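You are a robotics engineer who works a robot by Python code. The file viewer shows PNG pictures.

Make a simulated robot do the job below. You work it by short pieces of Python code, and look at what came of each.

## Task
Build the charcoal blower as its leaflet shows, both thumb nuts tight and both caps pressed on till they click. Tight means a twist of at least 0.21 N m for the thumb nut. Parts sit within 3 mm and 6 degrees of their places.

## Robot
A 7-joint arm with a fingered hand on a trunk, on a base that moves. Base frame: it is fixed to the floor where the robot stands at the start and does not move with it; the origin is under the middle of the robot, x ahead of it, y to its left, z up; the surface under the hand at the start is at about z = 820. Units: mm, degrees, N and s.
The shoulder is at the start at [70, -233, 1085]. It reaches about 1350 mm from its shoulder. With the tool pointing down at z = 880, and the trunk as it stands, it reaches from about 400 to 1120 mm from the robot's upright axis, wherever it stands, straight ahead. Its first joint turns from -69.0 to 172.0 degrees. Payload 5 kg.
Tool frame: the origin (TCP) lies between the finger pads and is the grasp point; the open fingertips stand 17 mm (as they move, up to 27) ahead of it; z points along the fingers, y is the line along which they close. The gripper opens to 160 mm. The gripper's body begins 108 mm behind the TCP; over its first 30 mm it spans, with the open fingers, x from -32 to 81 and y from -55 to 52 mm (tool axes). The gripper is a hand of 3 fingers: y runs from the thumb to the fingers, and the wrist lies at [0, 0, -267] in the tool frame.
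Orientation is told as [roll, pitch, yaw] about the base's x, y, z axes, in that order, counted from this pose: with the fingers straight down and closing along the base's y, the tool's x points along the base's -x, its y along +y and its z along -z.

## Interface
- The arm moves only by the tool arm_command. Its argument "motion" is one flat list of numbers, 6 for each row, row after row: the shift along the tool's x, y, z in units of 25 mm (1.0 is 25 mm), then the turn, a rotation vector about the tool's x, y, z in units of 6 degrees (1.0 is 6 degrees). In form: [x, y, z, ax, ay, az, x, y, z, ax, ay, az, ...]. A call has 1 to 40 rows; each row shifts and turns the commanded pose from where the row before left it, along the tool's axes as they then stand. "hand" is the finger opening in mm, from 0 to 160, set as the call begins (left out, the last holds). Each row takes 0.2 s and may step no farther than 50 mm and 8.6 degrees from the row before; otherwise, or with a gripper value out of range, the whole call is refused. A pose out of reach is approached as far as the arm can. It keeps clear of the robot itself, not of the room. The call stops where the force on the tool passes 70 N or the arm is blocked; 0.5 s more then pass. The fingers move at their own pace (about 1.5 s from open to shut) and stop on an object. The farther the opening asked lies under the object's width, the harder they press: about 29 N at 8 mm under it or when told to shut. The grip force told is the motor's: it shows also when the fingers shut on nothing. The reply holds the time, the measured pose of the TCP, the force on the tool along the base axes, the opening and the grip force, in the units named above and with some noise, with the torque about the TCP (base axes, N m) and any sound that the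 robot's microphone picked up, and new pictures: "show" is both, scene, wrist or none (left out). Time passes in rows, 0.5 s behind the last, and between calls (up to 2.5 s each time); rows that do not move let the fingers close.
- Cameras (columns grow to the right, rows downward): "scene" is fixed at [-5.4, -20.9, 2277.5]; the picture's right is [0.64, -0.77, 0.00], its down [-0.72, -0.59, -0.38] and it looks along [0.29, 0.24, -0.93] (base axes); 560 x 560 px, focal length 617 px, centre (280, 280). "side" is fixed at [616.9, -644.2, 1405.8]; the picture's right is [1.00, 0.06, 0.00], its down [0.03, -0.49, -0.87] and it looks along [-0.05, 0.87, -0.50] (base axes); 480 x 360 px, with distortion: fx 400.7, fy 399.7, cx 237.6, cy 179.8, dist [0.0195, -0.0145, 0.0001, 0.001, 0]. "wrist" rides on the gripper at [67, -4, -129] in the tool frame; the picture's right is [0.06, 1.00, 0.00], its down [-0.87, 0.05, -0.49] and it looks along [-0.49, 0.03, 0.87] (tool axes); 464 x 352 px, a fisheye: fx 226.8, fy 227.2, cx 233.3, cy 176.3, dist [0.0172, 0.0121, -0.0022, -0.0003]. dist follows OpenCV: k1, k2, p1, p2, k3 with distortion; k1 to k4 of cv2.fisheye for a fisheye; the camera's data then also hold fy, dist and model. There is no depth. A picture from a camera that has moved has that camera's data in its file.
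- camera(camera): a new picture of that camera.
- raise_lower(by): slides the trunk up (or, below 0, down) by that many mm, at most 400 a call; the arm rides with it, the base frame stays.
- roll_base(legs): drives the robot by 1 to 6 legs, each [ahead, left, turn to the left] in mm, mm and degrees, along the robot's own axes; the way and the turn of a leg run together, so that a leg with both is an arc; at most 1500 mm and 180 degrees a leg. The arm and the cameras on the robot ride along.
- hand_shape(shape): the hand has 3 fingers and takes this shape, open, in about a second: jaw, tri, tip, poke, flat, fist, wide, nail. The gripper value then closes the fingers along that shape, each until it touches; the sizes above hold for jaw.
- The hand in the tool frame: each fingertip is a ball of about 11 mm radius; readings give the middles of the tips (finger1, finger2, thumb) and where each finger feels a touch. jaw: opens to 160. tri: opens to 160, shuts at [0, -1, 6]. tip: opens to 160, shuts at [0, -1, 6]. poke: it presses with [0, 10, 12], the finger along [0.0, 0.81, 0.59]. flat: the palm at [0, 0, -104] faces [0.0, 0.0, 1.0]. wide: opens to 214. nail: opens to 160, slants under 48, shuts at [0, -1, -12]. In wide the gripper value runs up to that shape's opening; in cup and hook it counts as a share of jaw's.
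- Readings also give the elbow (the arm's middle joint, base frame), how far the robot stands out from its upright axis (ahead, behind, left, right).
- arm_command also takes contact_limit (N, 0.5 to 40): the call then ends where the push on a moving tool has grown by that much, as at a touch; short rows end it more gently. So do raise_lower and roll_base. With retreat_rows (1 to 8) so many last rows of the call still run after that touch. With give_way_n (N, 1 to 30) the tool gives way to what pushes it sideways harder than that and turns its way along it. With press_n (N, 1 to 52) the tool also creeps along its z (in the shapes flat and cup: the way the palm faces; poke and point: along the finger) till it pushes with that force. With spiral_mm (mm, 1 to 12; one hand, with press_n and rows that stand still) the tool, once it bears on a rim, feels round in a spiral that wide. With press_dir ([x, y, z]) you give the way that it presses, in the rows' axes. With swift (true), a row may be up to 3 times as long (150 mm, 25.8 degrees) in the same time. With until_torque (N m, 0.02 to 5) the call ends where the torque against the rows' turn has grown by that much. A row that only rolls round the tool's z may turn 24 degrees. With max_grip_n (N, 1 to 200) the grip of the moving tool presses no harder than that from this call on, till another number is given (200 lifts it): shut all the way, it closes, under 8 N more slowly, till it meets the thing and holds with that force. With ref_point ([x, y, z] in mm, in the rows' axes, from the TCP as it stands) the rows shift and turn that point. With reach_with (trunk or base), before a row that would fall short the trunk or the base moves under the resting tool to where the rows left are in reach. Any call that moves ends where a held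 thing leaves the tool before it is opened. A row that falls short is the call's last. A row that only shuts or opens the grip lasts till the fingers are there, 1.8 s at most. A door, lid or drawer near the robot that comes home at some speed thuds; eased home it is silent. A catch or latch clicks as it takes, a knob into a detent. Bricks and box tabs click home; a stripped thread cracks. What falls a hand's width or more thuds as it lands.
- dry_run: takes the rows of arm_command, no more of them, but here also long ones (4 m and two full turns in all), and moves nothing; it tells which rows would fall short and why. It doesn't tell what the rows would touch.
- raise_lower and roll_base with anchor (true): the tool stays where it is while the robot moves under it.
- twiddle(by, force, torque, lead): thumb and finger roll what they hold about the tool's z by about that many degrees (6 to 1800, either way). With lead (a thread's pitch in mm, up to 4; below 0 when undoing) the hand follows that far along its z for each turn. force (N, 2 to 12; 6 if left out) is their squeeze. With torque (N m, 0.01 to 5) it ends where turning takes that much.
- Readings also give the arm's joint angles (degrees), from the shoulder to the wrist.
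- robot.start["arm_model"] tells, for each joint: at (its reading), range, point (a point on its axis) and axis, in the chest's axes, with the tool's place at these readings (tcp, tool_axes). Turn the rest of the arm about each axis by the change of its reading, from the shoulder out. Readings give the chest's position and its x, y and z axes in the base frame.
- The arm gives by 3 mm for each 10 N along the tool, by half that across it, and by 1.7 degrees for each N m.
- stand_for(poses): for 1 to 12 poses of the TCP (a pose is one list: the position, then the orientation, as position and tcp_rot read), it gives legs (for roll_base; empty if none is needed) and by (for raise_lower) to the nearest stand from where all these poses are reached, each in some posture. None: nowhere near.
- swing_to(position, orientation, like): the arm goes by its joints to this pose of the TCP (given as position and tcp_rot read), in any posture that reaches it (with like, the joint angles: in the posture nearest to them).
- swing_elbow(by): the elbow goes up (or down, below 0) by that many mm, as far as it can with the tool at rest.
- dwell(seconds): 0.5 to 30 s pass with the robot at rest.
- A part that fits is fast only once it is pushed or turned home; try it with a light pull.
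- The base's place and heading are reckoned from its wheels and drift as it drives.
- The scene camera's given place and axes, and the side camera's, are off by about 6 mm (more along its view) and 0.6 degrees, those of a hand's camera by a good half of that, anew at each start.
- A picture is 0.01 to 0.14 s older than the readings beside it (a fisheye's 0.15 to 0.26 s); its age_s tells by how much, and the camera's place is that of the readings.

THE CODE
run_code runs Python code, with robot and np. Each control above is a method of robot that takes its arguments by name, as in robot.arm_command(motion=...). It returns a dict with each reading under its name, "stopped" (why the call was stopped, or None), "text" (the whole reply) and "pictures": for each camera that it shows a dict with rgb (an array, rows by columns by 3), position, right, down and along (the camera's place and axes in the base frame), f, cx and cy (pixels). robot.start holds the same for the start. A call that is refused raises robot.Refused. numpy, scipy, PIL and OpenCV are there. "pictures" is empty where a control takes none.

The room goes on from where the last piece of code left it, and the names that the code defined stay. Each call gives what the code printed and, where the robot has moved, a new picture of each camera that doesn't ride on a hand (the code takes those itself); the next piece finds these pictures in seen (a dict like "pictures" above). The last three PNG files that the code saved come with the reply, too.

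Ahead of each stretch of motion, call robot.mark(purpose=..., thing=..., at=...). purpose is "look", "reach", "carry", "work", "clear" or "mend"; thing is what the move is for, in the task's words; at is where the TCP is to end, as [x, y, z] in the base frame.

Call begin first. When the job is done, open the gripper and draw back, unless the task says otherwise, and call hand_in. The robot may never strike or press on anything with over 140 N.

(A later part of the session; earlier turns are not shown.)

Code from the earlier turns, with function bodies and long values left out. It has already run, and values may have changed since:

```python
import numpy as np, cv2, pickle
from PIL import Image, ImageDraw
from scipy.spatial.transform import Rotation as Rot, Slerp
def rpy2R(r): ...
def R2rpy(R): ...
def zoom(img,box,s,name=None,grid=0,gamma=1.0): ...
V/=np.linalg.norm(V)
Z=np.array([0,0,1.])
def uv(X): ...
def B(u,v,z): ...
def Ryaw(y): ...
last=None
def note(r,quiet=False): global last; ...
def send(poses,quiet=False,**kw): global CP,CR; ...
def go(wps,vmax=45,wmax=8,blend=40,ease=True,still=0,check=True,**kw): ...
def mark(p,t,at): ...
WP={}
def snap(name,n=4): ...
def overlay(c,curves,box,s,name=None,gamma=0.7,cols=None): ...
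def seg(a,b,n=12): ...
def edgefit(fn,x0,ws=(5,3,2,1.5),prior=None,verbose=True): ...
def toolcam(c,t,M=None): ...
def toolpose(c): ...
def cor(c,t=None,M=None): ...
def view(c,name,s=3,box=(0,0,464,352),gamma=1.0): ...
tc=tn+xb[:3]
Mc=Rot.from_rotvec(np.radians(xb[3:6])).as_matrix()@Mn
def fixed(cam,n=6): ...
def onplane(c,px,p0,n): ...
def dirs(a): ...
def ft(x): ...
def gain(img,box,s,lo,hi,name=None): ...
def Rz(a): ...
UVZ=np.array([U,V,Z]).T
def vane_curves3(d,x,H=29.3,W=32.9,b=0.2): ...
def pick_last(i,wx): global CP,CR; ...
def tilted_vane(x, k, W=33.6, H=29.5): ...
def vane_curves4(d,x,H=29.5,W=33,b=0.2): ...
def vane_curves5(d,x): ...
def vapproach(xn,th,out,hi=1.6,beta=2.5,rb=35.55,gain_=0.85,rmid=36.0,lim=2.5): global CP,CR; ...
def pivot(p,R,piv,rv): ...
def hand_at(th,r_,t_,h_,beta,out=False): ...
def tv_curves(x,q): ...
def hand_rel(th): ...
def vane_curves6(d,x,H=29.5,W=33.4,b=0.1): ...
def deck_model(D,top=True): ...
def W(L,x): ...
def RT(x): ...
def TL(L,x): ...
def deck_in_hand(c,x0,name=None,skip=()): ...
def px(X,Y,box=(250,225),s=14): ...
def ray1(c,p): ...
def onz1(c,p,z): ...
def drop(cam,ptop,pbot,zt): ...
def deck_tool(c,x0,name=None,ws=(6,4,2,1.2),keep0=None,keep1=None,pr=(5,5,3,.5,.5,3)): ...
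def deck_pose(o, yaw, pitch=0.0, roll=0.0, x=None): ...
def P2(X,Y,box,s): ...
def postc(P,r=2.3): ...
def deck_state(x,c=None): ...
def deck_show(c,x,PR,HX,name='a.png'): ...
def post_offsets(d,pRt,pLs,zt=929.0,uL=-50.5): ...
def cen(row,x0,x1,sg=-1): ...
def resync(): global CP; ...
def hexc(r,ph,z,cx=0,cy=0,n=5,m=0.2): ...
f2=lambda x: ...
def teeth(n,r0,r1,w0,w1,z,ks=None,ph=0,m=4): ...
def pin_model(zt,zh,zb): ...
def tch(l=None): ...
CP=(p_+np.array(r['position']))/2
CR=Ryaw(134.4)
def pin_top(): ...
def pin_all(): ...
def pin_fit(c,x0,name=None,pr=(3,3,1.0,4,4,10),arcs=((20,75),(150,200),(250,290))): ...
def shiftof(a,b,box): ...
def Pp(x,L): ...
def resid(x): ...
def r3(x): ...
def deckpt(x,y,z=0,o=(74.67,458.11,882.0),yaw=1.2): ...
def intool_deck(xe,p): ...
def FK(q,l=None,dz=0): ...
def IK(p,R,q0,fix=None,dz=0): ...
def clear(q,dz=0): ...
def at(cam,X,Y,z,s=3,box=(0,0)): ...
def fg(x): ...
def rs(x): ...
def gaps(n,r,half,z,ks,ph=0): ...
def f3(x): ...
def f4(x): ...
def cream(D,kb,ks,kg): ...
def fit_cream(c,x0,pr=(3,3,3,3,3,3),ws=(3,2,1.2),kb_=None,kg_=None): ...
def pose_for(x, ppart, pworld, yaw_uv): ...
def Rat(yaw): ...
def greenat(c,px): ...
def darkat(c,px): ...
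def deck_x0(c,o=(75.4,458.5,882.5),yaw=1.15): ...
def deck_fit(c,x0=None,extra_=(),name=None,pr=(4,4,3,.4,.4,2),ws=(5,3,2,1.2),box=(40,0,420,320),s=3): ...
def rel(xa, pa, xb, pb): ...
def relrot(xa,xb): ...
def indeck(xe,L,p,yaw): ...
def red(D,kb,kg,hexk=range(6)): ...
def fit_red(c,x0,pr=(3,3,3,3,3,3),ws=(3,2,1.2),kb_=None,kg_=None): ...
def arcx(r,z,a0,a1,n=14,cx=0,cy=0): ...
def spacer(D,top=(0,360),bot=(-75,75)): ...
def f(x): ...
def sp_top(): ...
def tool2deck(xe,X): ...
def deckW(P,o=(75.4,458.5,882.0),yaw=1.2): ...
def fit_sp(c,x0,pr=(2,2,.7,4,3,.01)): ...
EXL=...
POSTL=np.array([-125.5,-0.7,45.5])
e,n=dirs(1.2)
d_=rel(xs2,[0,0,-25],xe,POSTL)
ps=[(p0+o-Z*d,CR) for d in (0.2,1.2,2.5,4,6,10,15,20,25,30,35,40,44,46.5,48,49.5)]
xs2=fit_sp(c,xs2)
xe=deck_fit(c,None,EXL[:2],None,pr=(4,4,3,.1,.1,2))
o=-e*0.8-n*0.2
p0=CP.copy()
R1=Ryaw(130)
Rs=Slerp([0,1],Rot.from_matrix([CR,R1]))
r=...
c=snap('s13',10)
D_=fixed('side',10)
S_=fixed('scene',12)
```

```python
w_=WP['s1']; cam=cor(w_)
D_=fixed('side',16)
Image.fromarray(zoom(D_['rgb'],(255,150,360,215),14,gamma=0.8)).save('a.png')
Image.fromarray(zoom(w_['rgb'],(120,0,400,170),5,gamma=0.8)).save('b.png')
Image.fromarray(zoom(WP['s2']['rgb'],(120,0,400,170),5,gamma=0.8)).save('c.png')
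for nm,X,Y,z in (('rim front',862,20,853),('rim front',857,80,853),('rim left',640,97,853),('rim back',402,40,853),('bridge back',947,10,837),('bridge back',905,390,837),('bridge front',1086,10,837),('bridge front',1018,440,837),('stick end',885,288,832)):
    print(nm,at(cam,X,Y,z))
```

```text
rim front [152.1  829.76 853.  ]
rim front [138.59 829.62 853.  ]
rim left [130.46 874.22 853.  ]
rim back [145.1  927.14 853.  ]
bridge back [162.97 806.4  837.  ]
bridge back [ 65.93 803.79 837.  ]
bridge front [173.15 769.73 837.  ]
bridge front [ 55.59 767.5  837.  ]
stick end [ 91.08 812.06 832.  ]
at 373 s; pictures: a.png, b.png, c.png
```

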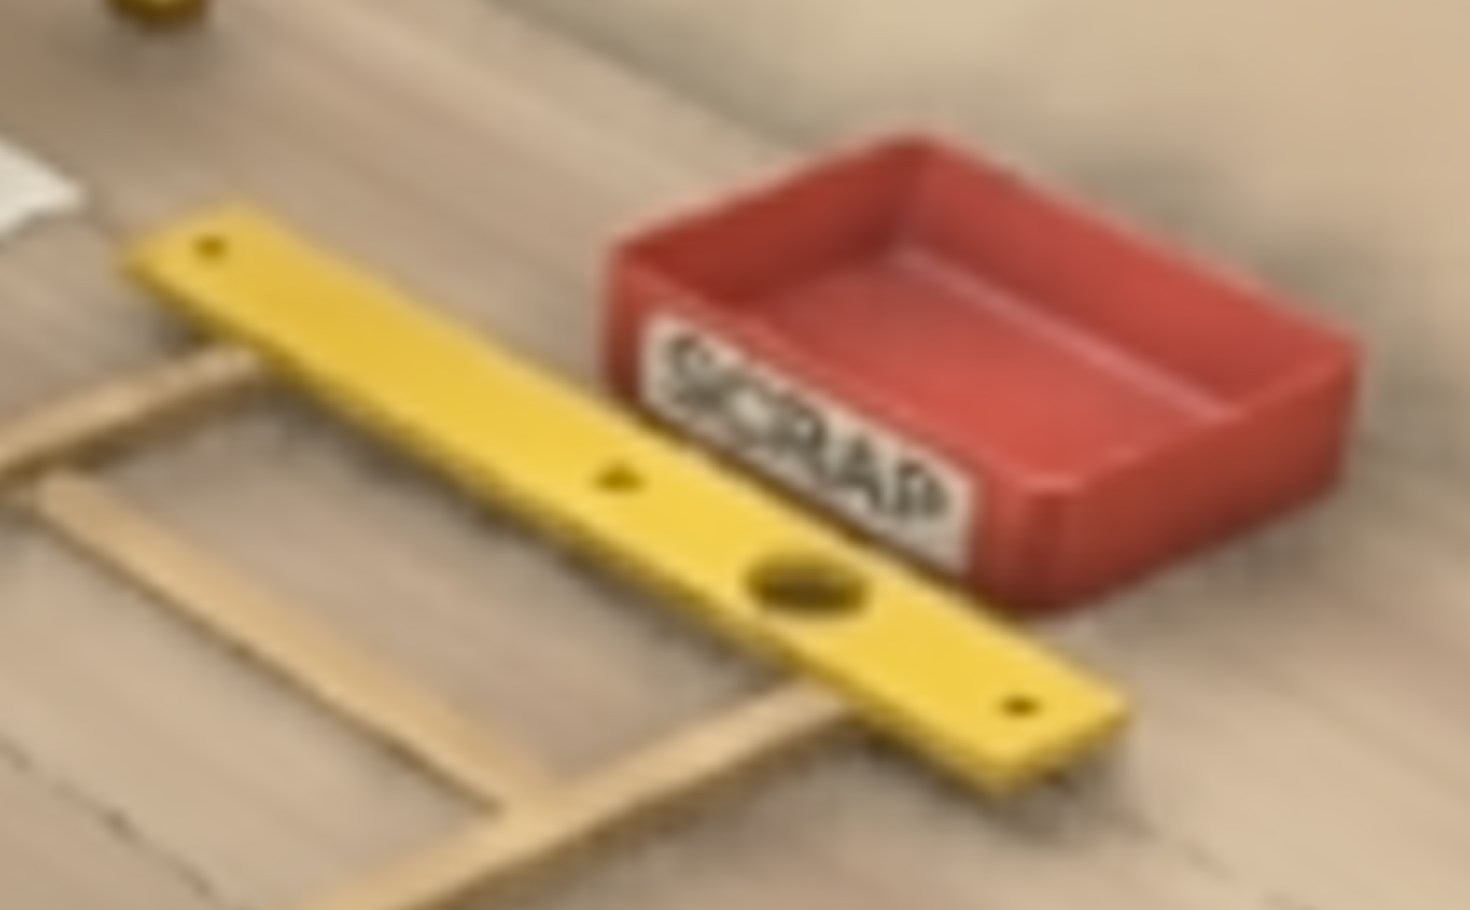

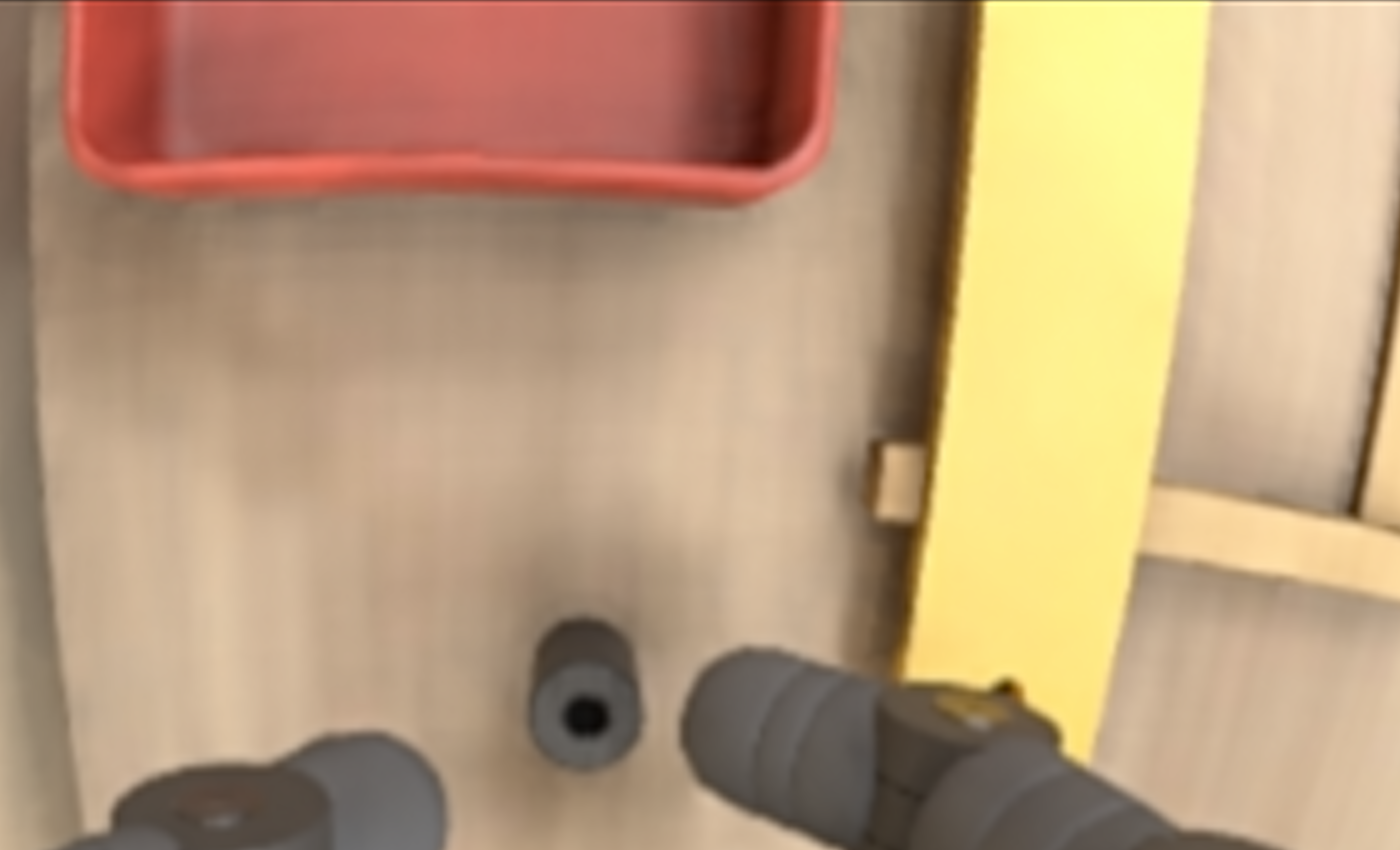

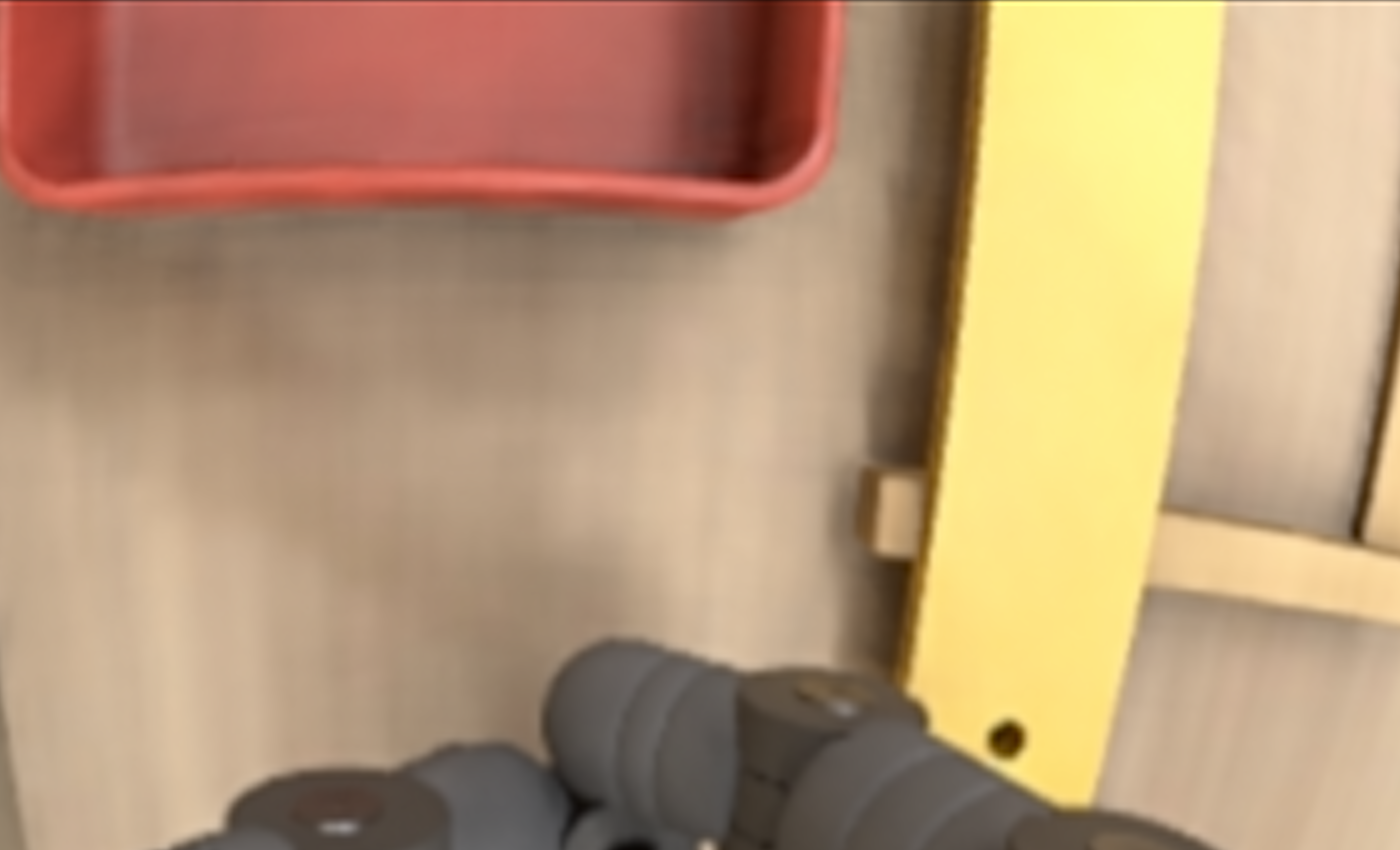

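```python
for nm,X,Y,xx in (('s13',468,487,12),('e1',272,475,12),('n1',428,487,12)):
    t=toolcam(WP[nm],tc,Mc); k=onplane(t,P2(X,Y,(0,0),3),np.array([xx,0,0.]),np.array([1.,0,0])); tp_=WP[nm]['tips'][2]; print(nm,k,tp_,'slant',np.degrees(np.arctan2(tp_[1]-k[1],tp_[2]-k[2])))
R=Ryaw(130.7); tg=B(173,779,884)
mark('reach','bridge',B(173,757,838))
r=go([(B(70,520,1000),R),(B(165,745,935),R),(tg,R)],vmax=45,blend=50,still=3)
c=snap('b1',12); view(c,'a.png',3); print(uv(toolpose(c)[0]))
```

```text
s13 [ 12.   -38.82 -19.01] [  0.  -32.2   5.4] slant 15.179334186445915
e1 [ 12.   -80.73 -17.31] [ -0.6 -81.8   5.4] slant -2.703040474765014
n1 [ 12.   -46.11 -19.7 ] [  0.1 -40.2   4.3] slant 13.835005869105268
t=376.4 uv=[173.85 779.91 882.7 ] rot=[0.0, 0.0, 130.6] F=[0.3, 0.5, -0.2] T=[0.04, 0.0, 0.0] w=39.6 g=0.0 stop=None
   tips [[14.9, 31.6, 6.9], [-15.1, 29.7, 5.9], [0.0, -32.2, 5.4]] J [99.7, 34.4, -123.2, 82.9, -63.4, 10.8, -49.0] ['mean force: [0.44, 0.21, 0.02]', "joints allow a turn about the tool's z of: [230.0, -130.0]"]
   meas-cmd [ 0.85  0.91 -1.3 ] [ 0.   0.  -0.1]
[172.88 782.77 882.49]
at 376 s; pictures: scene, side, a.png
```

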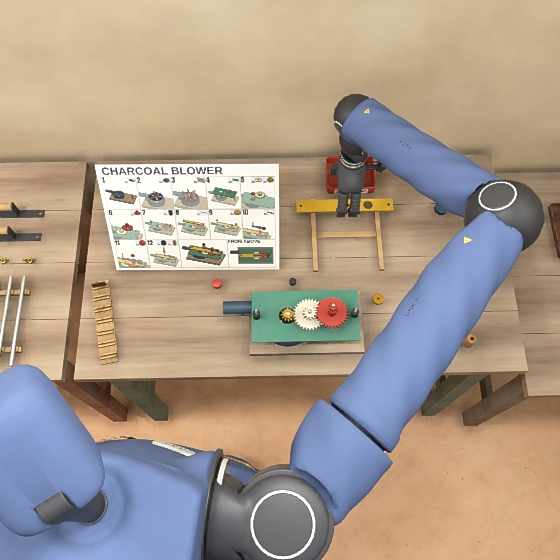

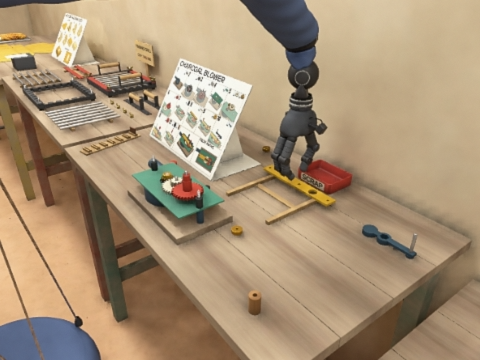

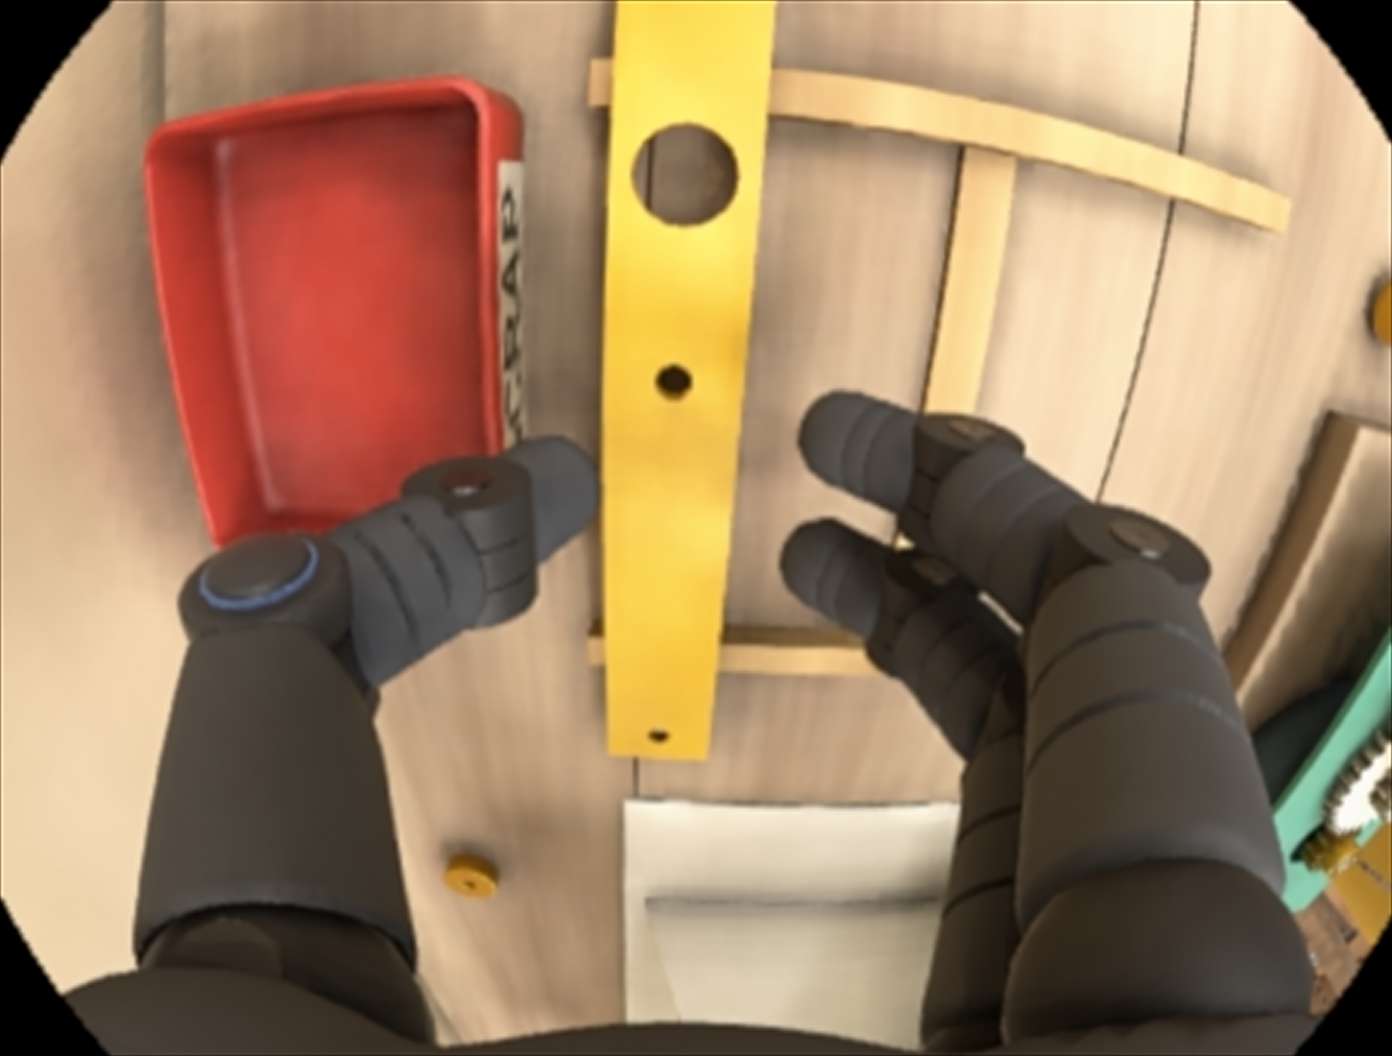

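```python
t=toolcam(c,tc,Mc)
def bridge(D,rng=((-130,95),(-130,95)),holes='LMB',end=True):
    L=[seg([a,s*D[0],0],[b,s*D[0],0],max(4,int((b-a)/6))) for s,rs_ in zip((1,-1),rng) for a,b in (rs_ if isinstance(rs_[0],tuple) else (rs_,))]
    if 'L' in holes: L.append(arcx(D[1],0,0,360,12,-126.1,0))
    if 'M' in holes: L.append(arcx(D[2],0,0,360,16,0,0))
    if 'B' in holes: L.append(arcx(D[3],0,0,360,36,52.3,0))
    if 'R' in holes: L.append(arcx(D[1],0,0,360,12,106.9,0))
    if end: L.append(seg([D[4],-15,0],[D[4],15,0],8))
    return L
p_=onplane(t,P2(674,383,(0,0),3),np.array([0,0,45.5]),np.array([0,0,1.])); print(p_)
xb_=edgefit(lambda x:[(t,l) for l in TL(bridge(x[6:],((-130,-50),(-130,85))[::1] if False else (((-130,-45),(5,85)),((-130,85),))),x[:6])],np.r_[p_,0,0,0,18,3.4,4.2,13,-138],ws=(4,3,2,1.2),prior=[3,3,3,.1,.1,3,1,1,1,1,3])
DB=xb_[6:]; xb=xb_[:6]
overlay(t,TL(bridge(DB),xb),(150,0,350,270),5,'a.png',1.);
zb=xb[2]
for nm,X,Y,dz in (('rim',497,380,-16),('rim',503,450,-16),('rim',493,200,-16),('cross top back',928,400,7),('cross top back',945,280,7),('cross top front',985,400,7),('stick top',800,115,6),('tray foot',523,380,15.5)):
    X_=onplane(t,P2(X,Y,(0,0),3),np.array([0,0,zb+dz]),np.array([0,0,1.])); print(nm,tool2deck(xb,X_))
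print(uv(CP+CR@xb[:3]))
```

```text
[12.24 -5.34 45.5 ]
fit [  12.16   -5.58   45.83    0.     -0.02    0.1    18.05    2.27    4.22   12.4  -137.69] sd [0.05 0.03 0.28 0.1  0.09 0.03 0.05 0.22 0.08 0.05 0.34] n 145 med|r| 0.10
rim [ 3.95 41.39 16.  ]
rim [-14.03  40.86  15.99]
rim [45.99 41.3  16.01]
cross top back [ -1.2  -70.18  -7.  ]
cross top back [ 32.45 -69.05  -6.99]
cross top front [  0.69 -87.39  -7.  ]
stick top [ 69.51 -26.55  -5.98]
tray foot [ -5.66  43.1  -15.5 ]
[185.03 784.85 838.17]
at 376 s; pictures: a.png
```

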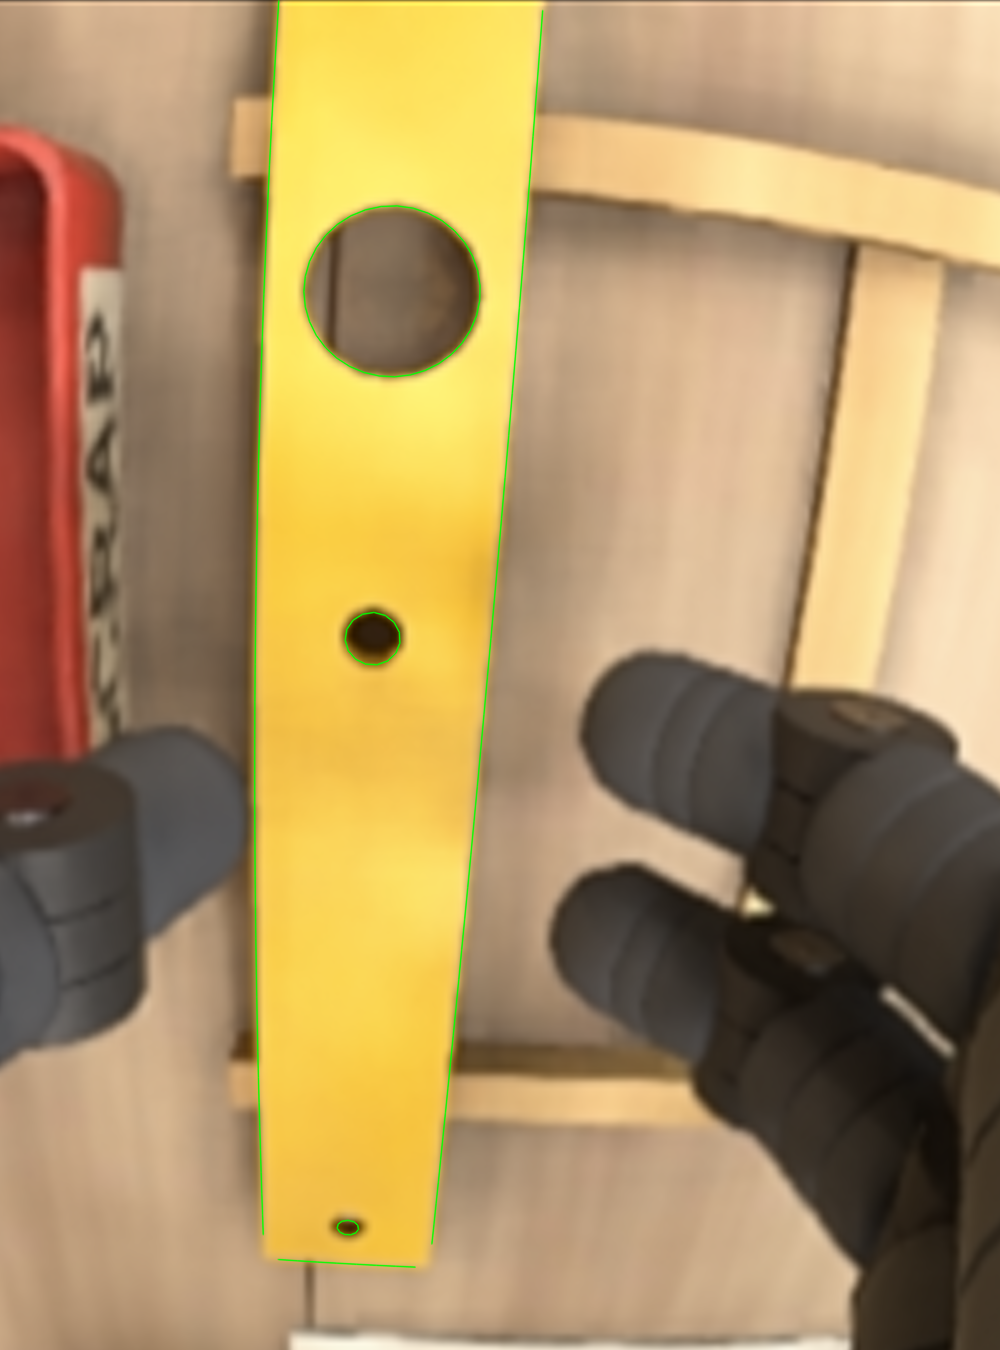

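```python
def bw(x,y,z): return c['cp']+c['cR']@(RT(xb)@np.array([x,y,z],float)+xb[:3])
R=CR.copy()
mark('reach','bridge',bw(-12.8,-21.2,2))
ps=[(bw(-12.8,y,z),R) for y,z in ((-6.5,40),(-8,30),(-8.2,22),(-8.4,17),(-11,14),(-15,11),(-19,8),(-21.2,5.5))]
r=send(ps); tch()
p0=CP.copy(); r=send([(p0-Z*d,CR) for d in (1.2,2.4,3.6,4.8,6,7.2)],contact_limit=3); tch()
if r['stopped']: resync()
print(uv(CP)); c2=snap('b2',8); view(c2,'a.png',3)
```

```text
t=378.4 uv=[171.36 765.38 849.7 ] rot=[-0.8, 0.0, 130.5] F=[2.3, 1.5, 14.7] T=[0.28, -0.36, -0.06] w=41.3 g=0.1 stop=None
   tips [[14.9, 31.6, 6.9], [-15.1, 29.7, 5.9], [-0.3, -32.5, 4.1]] J [97.3, 35.5, -123.0, 84.5, -61.1, 7.5, -48.2] ['touch: [-, -, [0.8, -29.2, 13.4]]', "joints allow a turn about the tool's z of: [230.0, -130.0]"]
   meas-cmd [-1.31  1.99  6.03] [ 0.52 -0.61 -0.2 ]
 | - | - | at [0.8, -29.2, 13.4] d[1.1, 3.3, 9.3] r9.9 el69
t=379.5 uv=[171.88 768.06 851.1 ] rot=[-1.4, -0.1, 130.5] F=[-1.1, 0.2, 5.1] T=[0.1, -0.08, 0.01] w=37.9 g=0.0 stop=stopped in row 3: the force on the tool changed by as much as was asked; the commanded pose now lies on the row's line, as far along as the tool got
   tips [[14.9, 31.6, 6.9], [-15.1, 29.7, 5.9], [-0.3, -31.5, 4.8]] J [97.4, 35.8, -122.8, 85.0, -60.9, 7.0, -48.0] ['touch: [-, -, [-0.6, -26.9, 14.5]]', "joints allow a turn about the tool's z of: [230.0, -130.0]", "stopped in row 3: the force on the tool changed by as much as was asked; the commanded pose now lies on the row's line, as far along as the tool got"]
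   meas-cmd [-0.79  4.67 14.63] [ 0.99 -1.   -0.2 ]
 | - | - | at [-0.6, -26.9, 14.5] d[-0.3, 4.6, 9.7] r10.7 el65
[172.67 763.39 851.14]
at 379 s; pictures: scene, side, a.png
```

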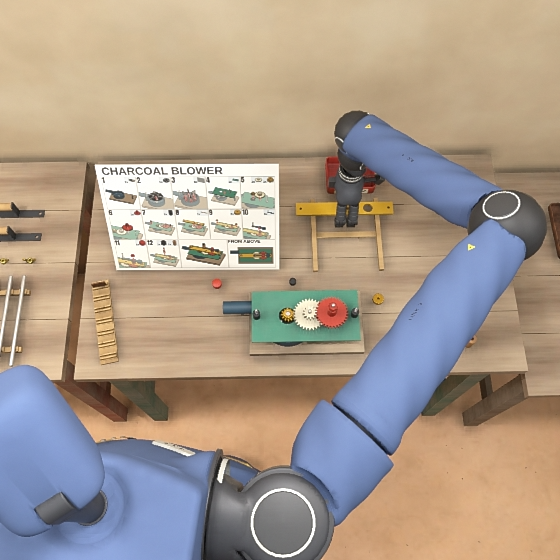

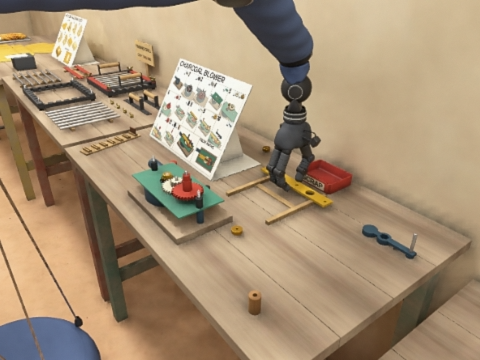

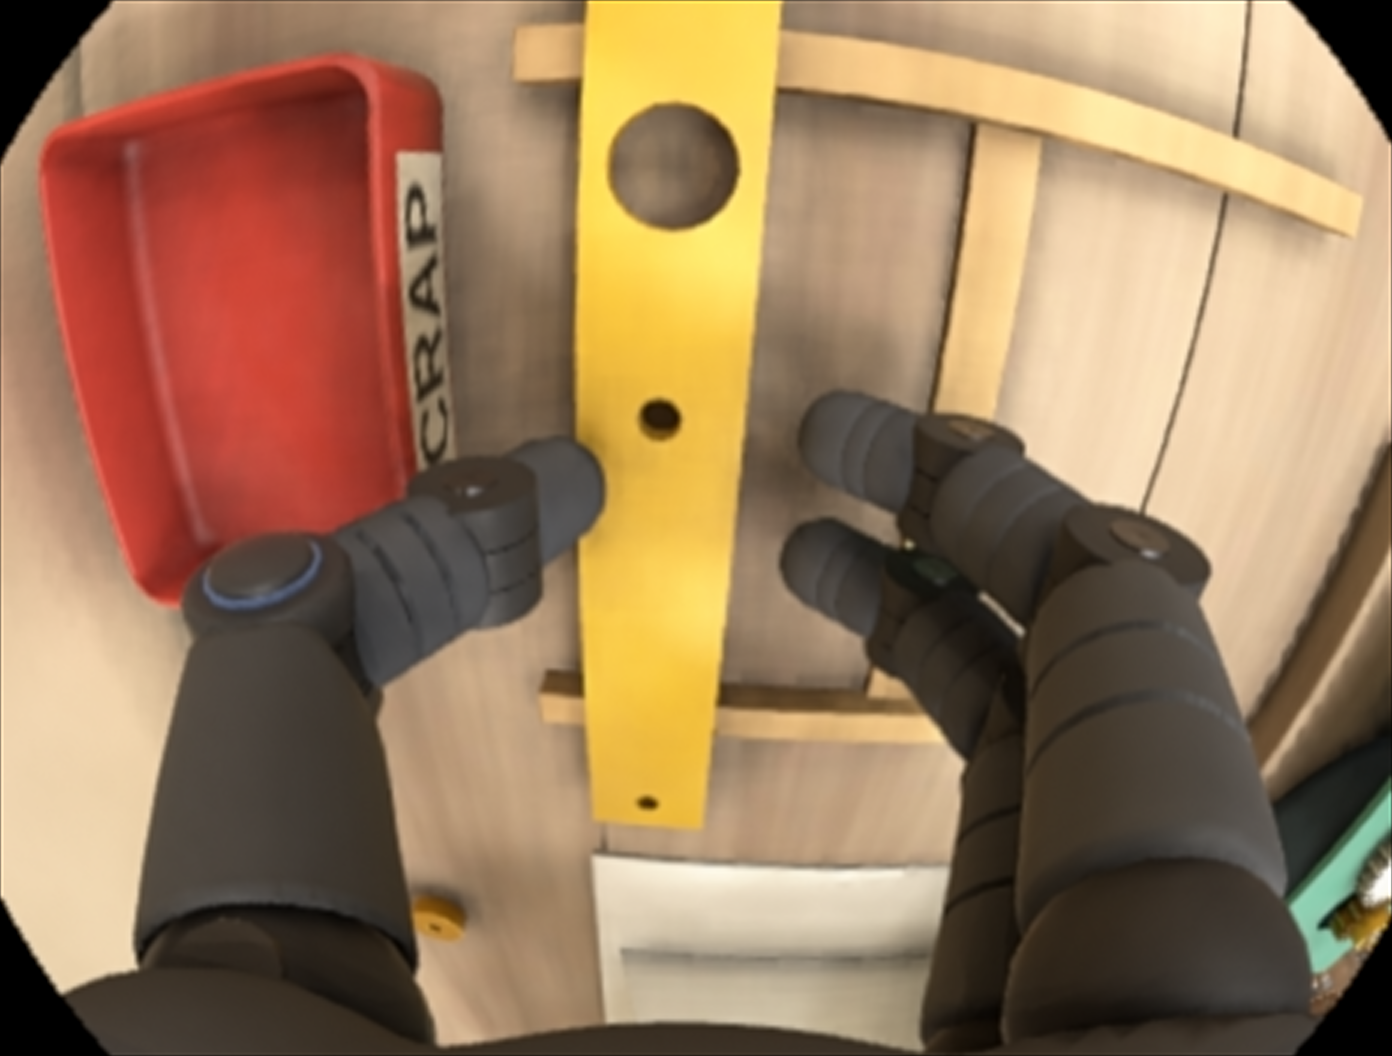

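```python
r=note(robot.dwell(seconds=0.5)); tch()
c=snap('b3',10); p_,R_=toolpose(c); print(uv(p_),R2rpy(R_))
t=toolcam(c,tc,Mc)
RNG=(((-130,-45),(5,85)),((-130,85),))
DB[1]=2.9
def fit_br(c,x0,rng=RNG,holes='LMB',pr=(4,4,3,1,1,3),ws=(4,3,2,1.2),end=True):
    t=toolcam(c,tc,Mc); return edgefit(lambda x:[(t,l) for l in TL(bridge(DB,rng,holes,end),x)],x0,ws=ws,prior=list(pr))
p0_=onplane(t,P2(660,420,(0,0),3),np.array([0,0,14.]),np.array([0,0,1.]))
xb=fit_br(c,np.r_[p0_,-1,0,0])
for nm,X,Y,dz in (('rim',398,380,-16),('cross top back',940,380,11)):
    X_=onplane(t,P2(X,Y,(0,0),3),np.array([0,0,xb[2]+dz]),np.array([0,0,1.])); print(nm,tool2deck(xb,X_))
print('thumb',tool2deck(xb,np.array(last['fingertips'][2])),'tcp',tool2deck(xb,np.zeros(3)))
```

```text
t=380.0 uv=[172.12 767.73 850.8 ] rot=[-1.4, -0.1, 130.5] F=[-0.1, 0.5, 4.7] T=[0.08, -0.1, 0.01] w=39.5 g=0.0 stop=None
   tips [[14.9, 31.6, 6.9], [-15.1, 29.7, 5.9], [0.0, -32.1, 5.1]] J [97.4, 35.8, -122.8, 84.9, -61.0, 7.2, -48.1] ['mean force: [0.05, 0.87, 4.29]', 'touch: [-, -, [0.5, -26.3, 14.2]]']
 | - | - | at [0.5, -26.3, 14.2] d[0.5, 5.8, 9.1] r10.8 el57
[172.93 769.61 852.34] [ -1.51   0.03 130.51]
fit [13.36 -7.79 14.85 -0.68  0.23  0.22] sd [0.04 0.03 0.15 0.64 0.08 0.02] n 139 med|r| 0.10
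rim [12.14 50.21 16.55]
cross top back [ 10.94 -64.03 -11.81]
thumb [-13.41  24.14  10.1 ] tcp [-13.26  -8.02  14.81]
at 380 s; pictures: scene, side
```

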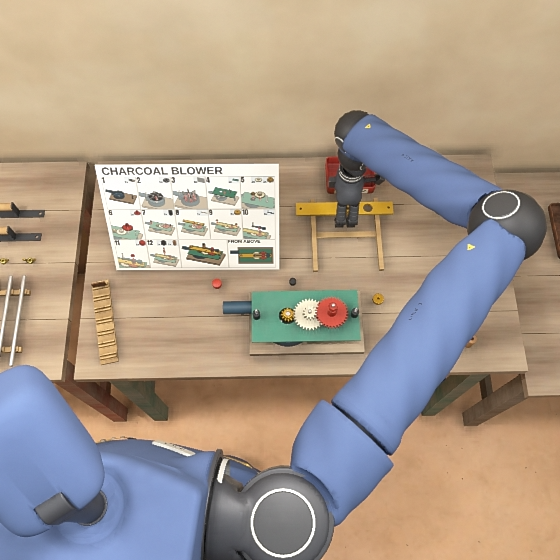

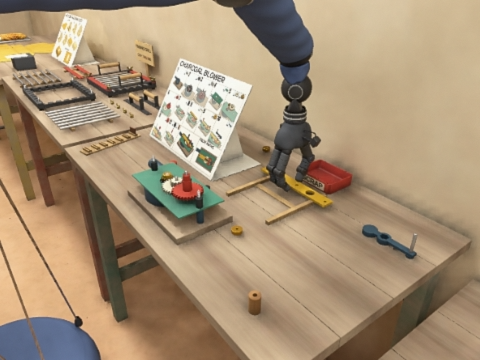

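```python
Rm_=rpy2R([-1.45,-0.05,130.5]); pm_=(p_+np.array(last['position']))/2
bo=pm_+Rm_@xb[:3]; bR=UVZ@Rz(1.0)
CR=rpy2R([-1.25,-0.05,130.5]); CP=pm_-Z*1.3
th=np.array([0,-32.1,5.1]); R=Ryaw(130.5); Rs=Slerp([0,1],Rot.from_matrix([CR,R]))
def thumb_at(y,z,f): Rr=Rs(f).as_matrix(); return bo+bR@np.array([-12.8,y,z])-Rr@th,Rr
mark('mend','bridge',thumb_at(27,-3.5,1)[0])
r=send([thumb_at(25,11.8,.4),thumb_at(28.5,11,.8),thumb_at(30.2,8,1),thumb_at(30.2,4.5,1),thumb_at(29.5,1.5,1),thumb_at(27.5,-0.5,1)]); tch()
p0=CP.copy(); r=send([(p0-Z*d,CR) for d in (1.2,2.4,3.6,4.8,6,7.2)],contact_limit=3); tch()
if r['stopped']: resync()
print(uv(CP)); c=snap('b4',8); view(c,'a.png',3)
xb=fit_br(c,[13,-3,3,0,0,0])
```

```text
t=381.7 uv=[171.21 769.77 839.9 ] rot=[0.1, -0.1, 130.6] F=[0.9, 0.9, 0.4] T=[0.0, -0.01, -0.02] w=41.4 g=0.0 stop=None
   tips [[14.9, 31.6, 6.9], [-15.1, 29.7, 5.9], [0.1, -32.8, 3.7]] J [96.5, 34.6, -123.0, 82.6, -61.5, 8.6, -49.0] ['touch: [-, -, [-0.1, -21.0, 3.7]]', "joints allow a turn about the tool's z of: [230.0, -130.0]"]
   meas-cmd [-1.82 -2.49 -1.61] [0.01 0.14 0.1 ]
 | - | - | at [-0.1, -21.0, 3.7] d[-0.2, 11.8, 0.0] r11.8 el0
t=383.0 uv=[170.83 770.09 839.4 ] rot=[0.0, -0.1, 130.5] F=[0.4, 1.0, 0.9] T=[0.03, -0.05, 0.01] w=38.0 g=0.0 stop=stopped in row 4: the force on the tool changed by as much as was asked; the commanded pose now lies on the row's line, as far along as the tool got
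   tips [[14.9, 31.6, 6.9], [-15.1, 29.7, 5.9], [-0.3, -32.6, 5.7]] J [96.4, 34.6, -122.9, 82.6, -61.4, 8.5, -49.0] ['touch: [-, -, [-0.2, -28.5, 13.5]]', "joints allow a turn about the tool's z of: [230.0, -130.0]", "stopped in row 4: the force on the tool changed by as much as was asked; the commanded pose now lies on the row's line, as far along as the tool got"]
   meas-cmd [-2.21 -2.17  5.09] [ 0.08  0.06 -0.  ]
 | - | - | at [-0.2, -28.5, 13.5] d[0.1, 4.1, 7.8] r8.8 el62
[173.03 772.27 838.98]
fit [12.88 -0.86  1.96 -0.52  0.22  0.83] sd [0.04 0.03 0.12 0.66 0.07 0.02] n 138 med|r| 0.11
at 383 s; pictures: scene, side, a.png
```

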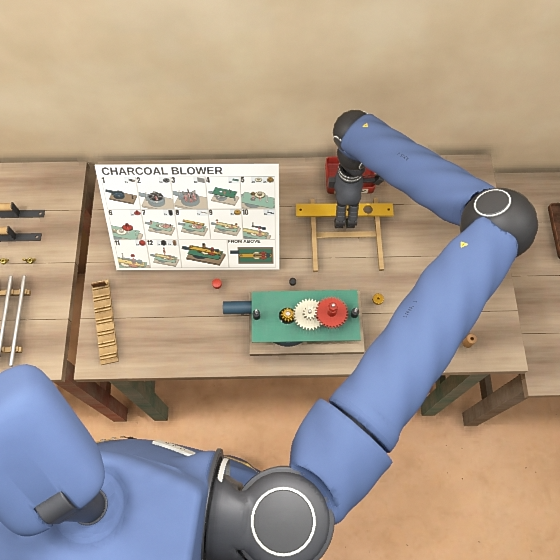

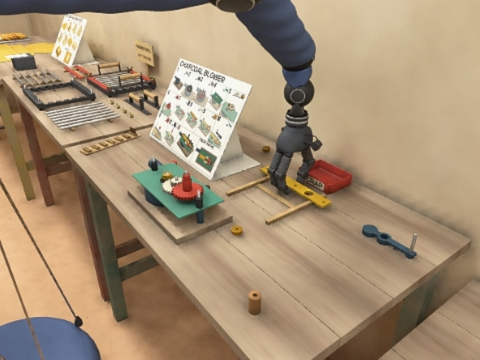

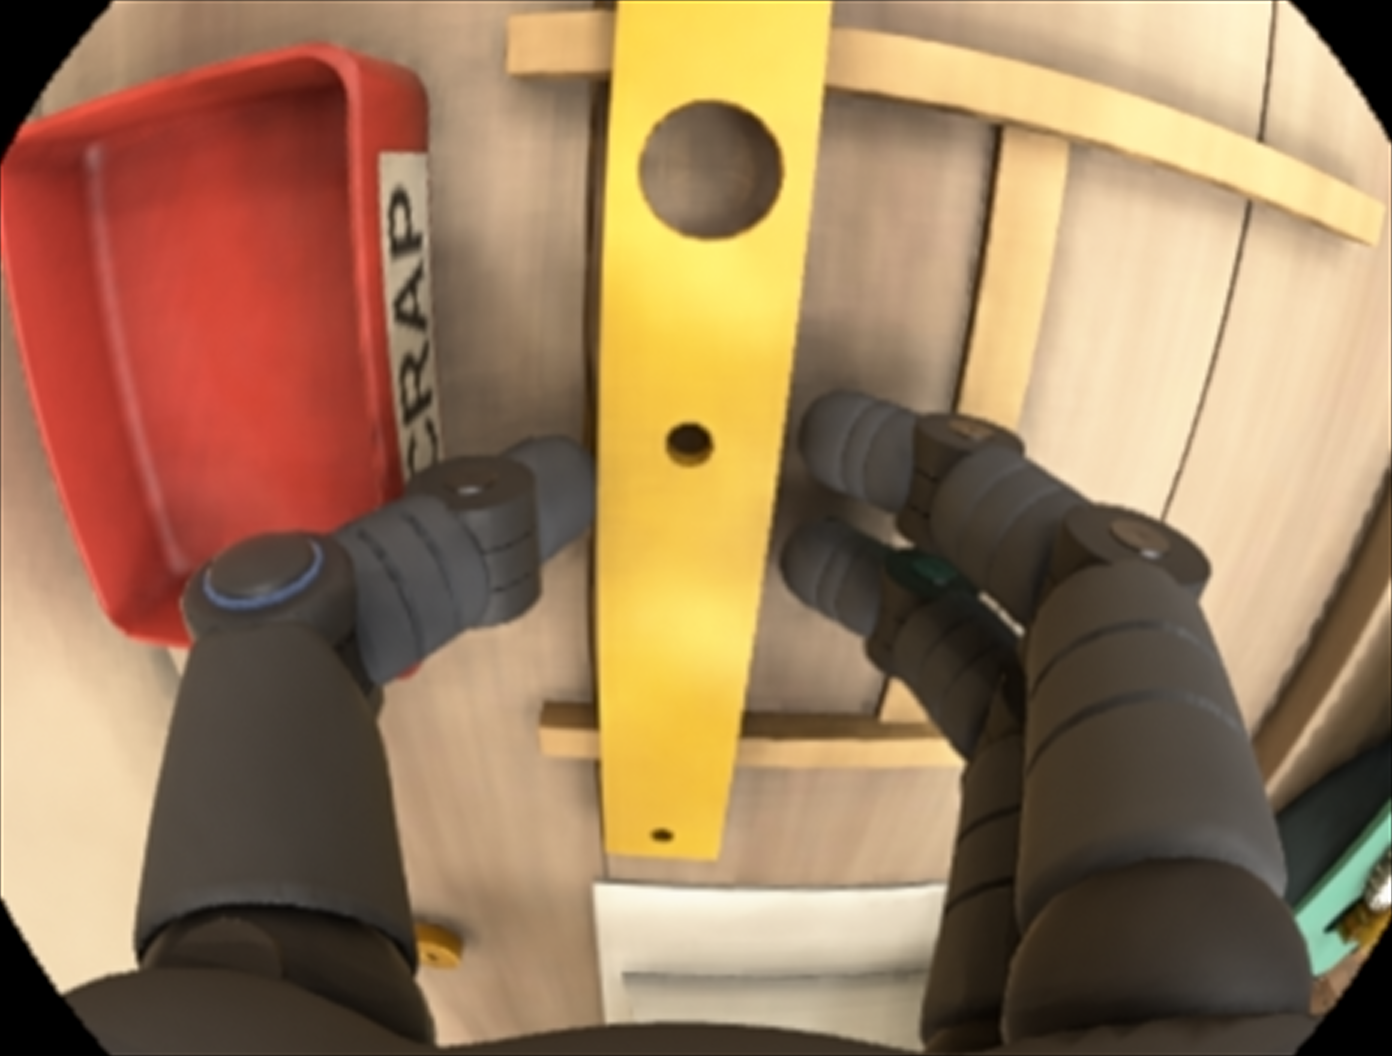

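```python
mark('reach','bridge',CP)
r=send([(CP,CR)]*2,hand=0,max_grip_n=24); tch()
mark('carry','bridge',B(62,458,915))
p0=CP.copy(); r=send([(p0+Z*d-V*d*0.15,CR) for d in (2,6,12,18,21,21,21)]); tch()
c=snap('b5',10); view(c,'a.png',3)
xb=fit_br(c,xb,pr=(3,3,3,3,3,3))
```

```text
t=384.4 uv=[170.97 769.32 838.3 ] rot=[0.1, -0.1, 130.5] F=[0.6, -0.1, -0.2] T=[0.01, 0.03, 0.0] w=32.5 g=24.1 stop=None
   tips [[14.6, 24.1, 6.0], [-15.5, 24.1, 6.3], [0.3, -28.2, 3.4]] J [96.3, 34.5, -122.9, 82.6, -61.5, 8.5, -49.1] ['mean force: [0.08, -0.11, 0.05]', 'touch: [[14.3, 16.1, 5.6], [-15.0, 15.7, 5.5], [0.2, -19.1, 4.3]]', "joints allow a turn about the tool's z of: [230.0, -130.0]"]
   meas-cmd [-2.06 -2.94 -0.68] [0.01 0.14 0.  ]
 | at [14.3, 16.1, 5.6] d[-0.3, -8.0, -0.4] r8.0 el-3 | at [-15.0, 15.7, 5.5] d[0.5, -8.4, -0.8] r8.5 el-5 | at [0.2, -19.1, 4.3] d[-0.1, 9.1, 0.9] r9.1 el6
t=385.9 uv=[171.24 767.29 858.8 ] rot=[0.1, -0.1, 130.5] F=[0.3, -0.5, -2.0] T=[-0.01, -0.02, 0.03] w=32.5 g=23.9 stop=None
   tips [[14.6, 24.1, 6.0], [-15.5, 24.1, 6.3], [0.3, -28.2, 3.4]] J [97.8, 35.3, -122.4, 84.1, -62.8, 8.7, -48.6] ['mean force: [-0.07, 0.33, -1.16]', 'touch: [[15.6, 17.4, 5.7], [-14.6, 15.6, 6.2], [-0.3, -19.2, 4.4]]', "joints allow a turn about the tool's z of: [230.0, -130.0]"]
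   meas-cmd [-1.79 -1.83 -1.18] [0.01 0.14 0.  ]
 | at [15.6, 17.4, 5.7] d[1.0, -6.7, -0.3] r6.8 el-3 | at [-14.6, 15.6, 6.2] d[0.9, -8.5, -0.1] r8.5 el-1 | at [-0.3, -19.2, 4.4] d[-0.6, 9.0, 1.0] r9.1 el6
fit [12.84  0.03  1.27  0.77 -0.04  0.96] sd [0.05 0.04 0.14 0.67 0.07 0.03] n 137 med|r| 0.19
at 386 s; pictures: scene, side, a.png
```

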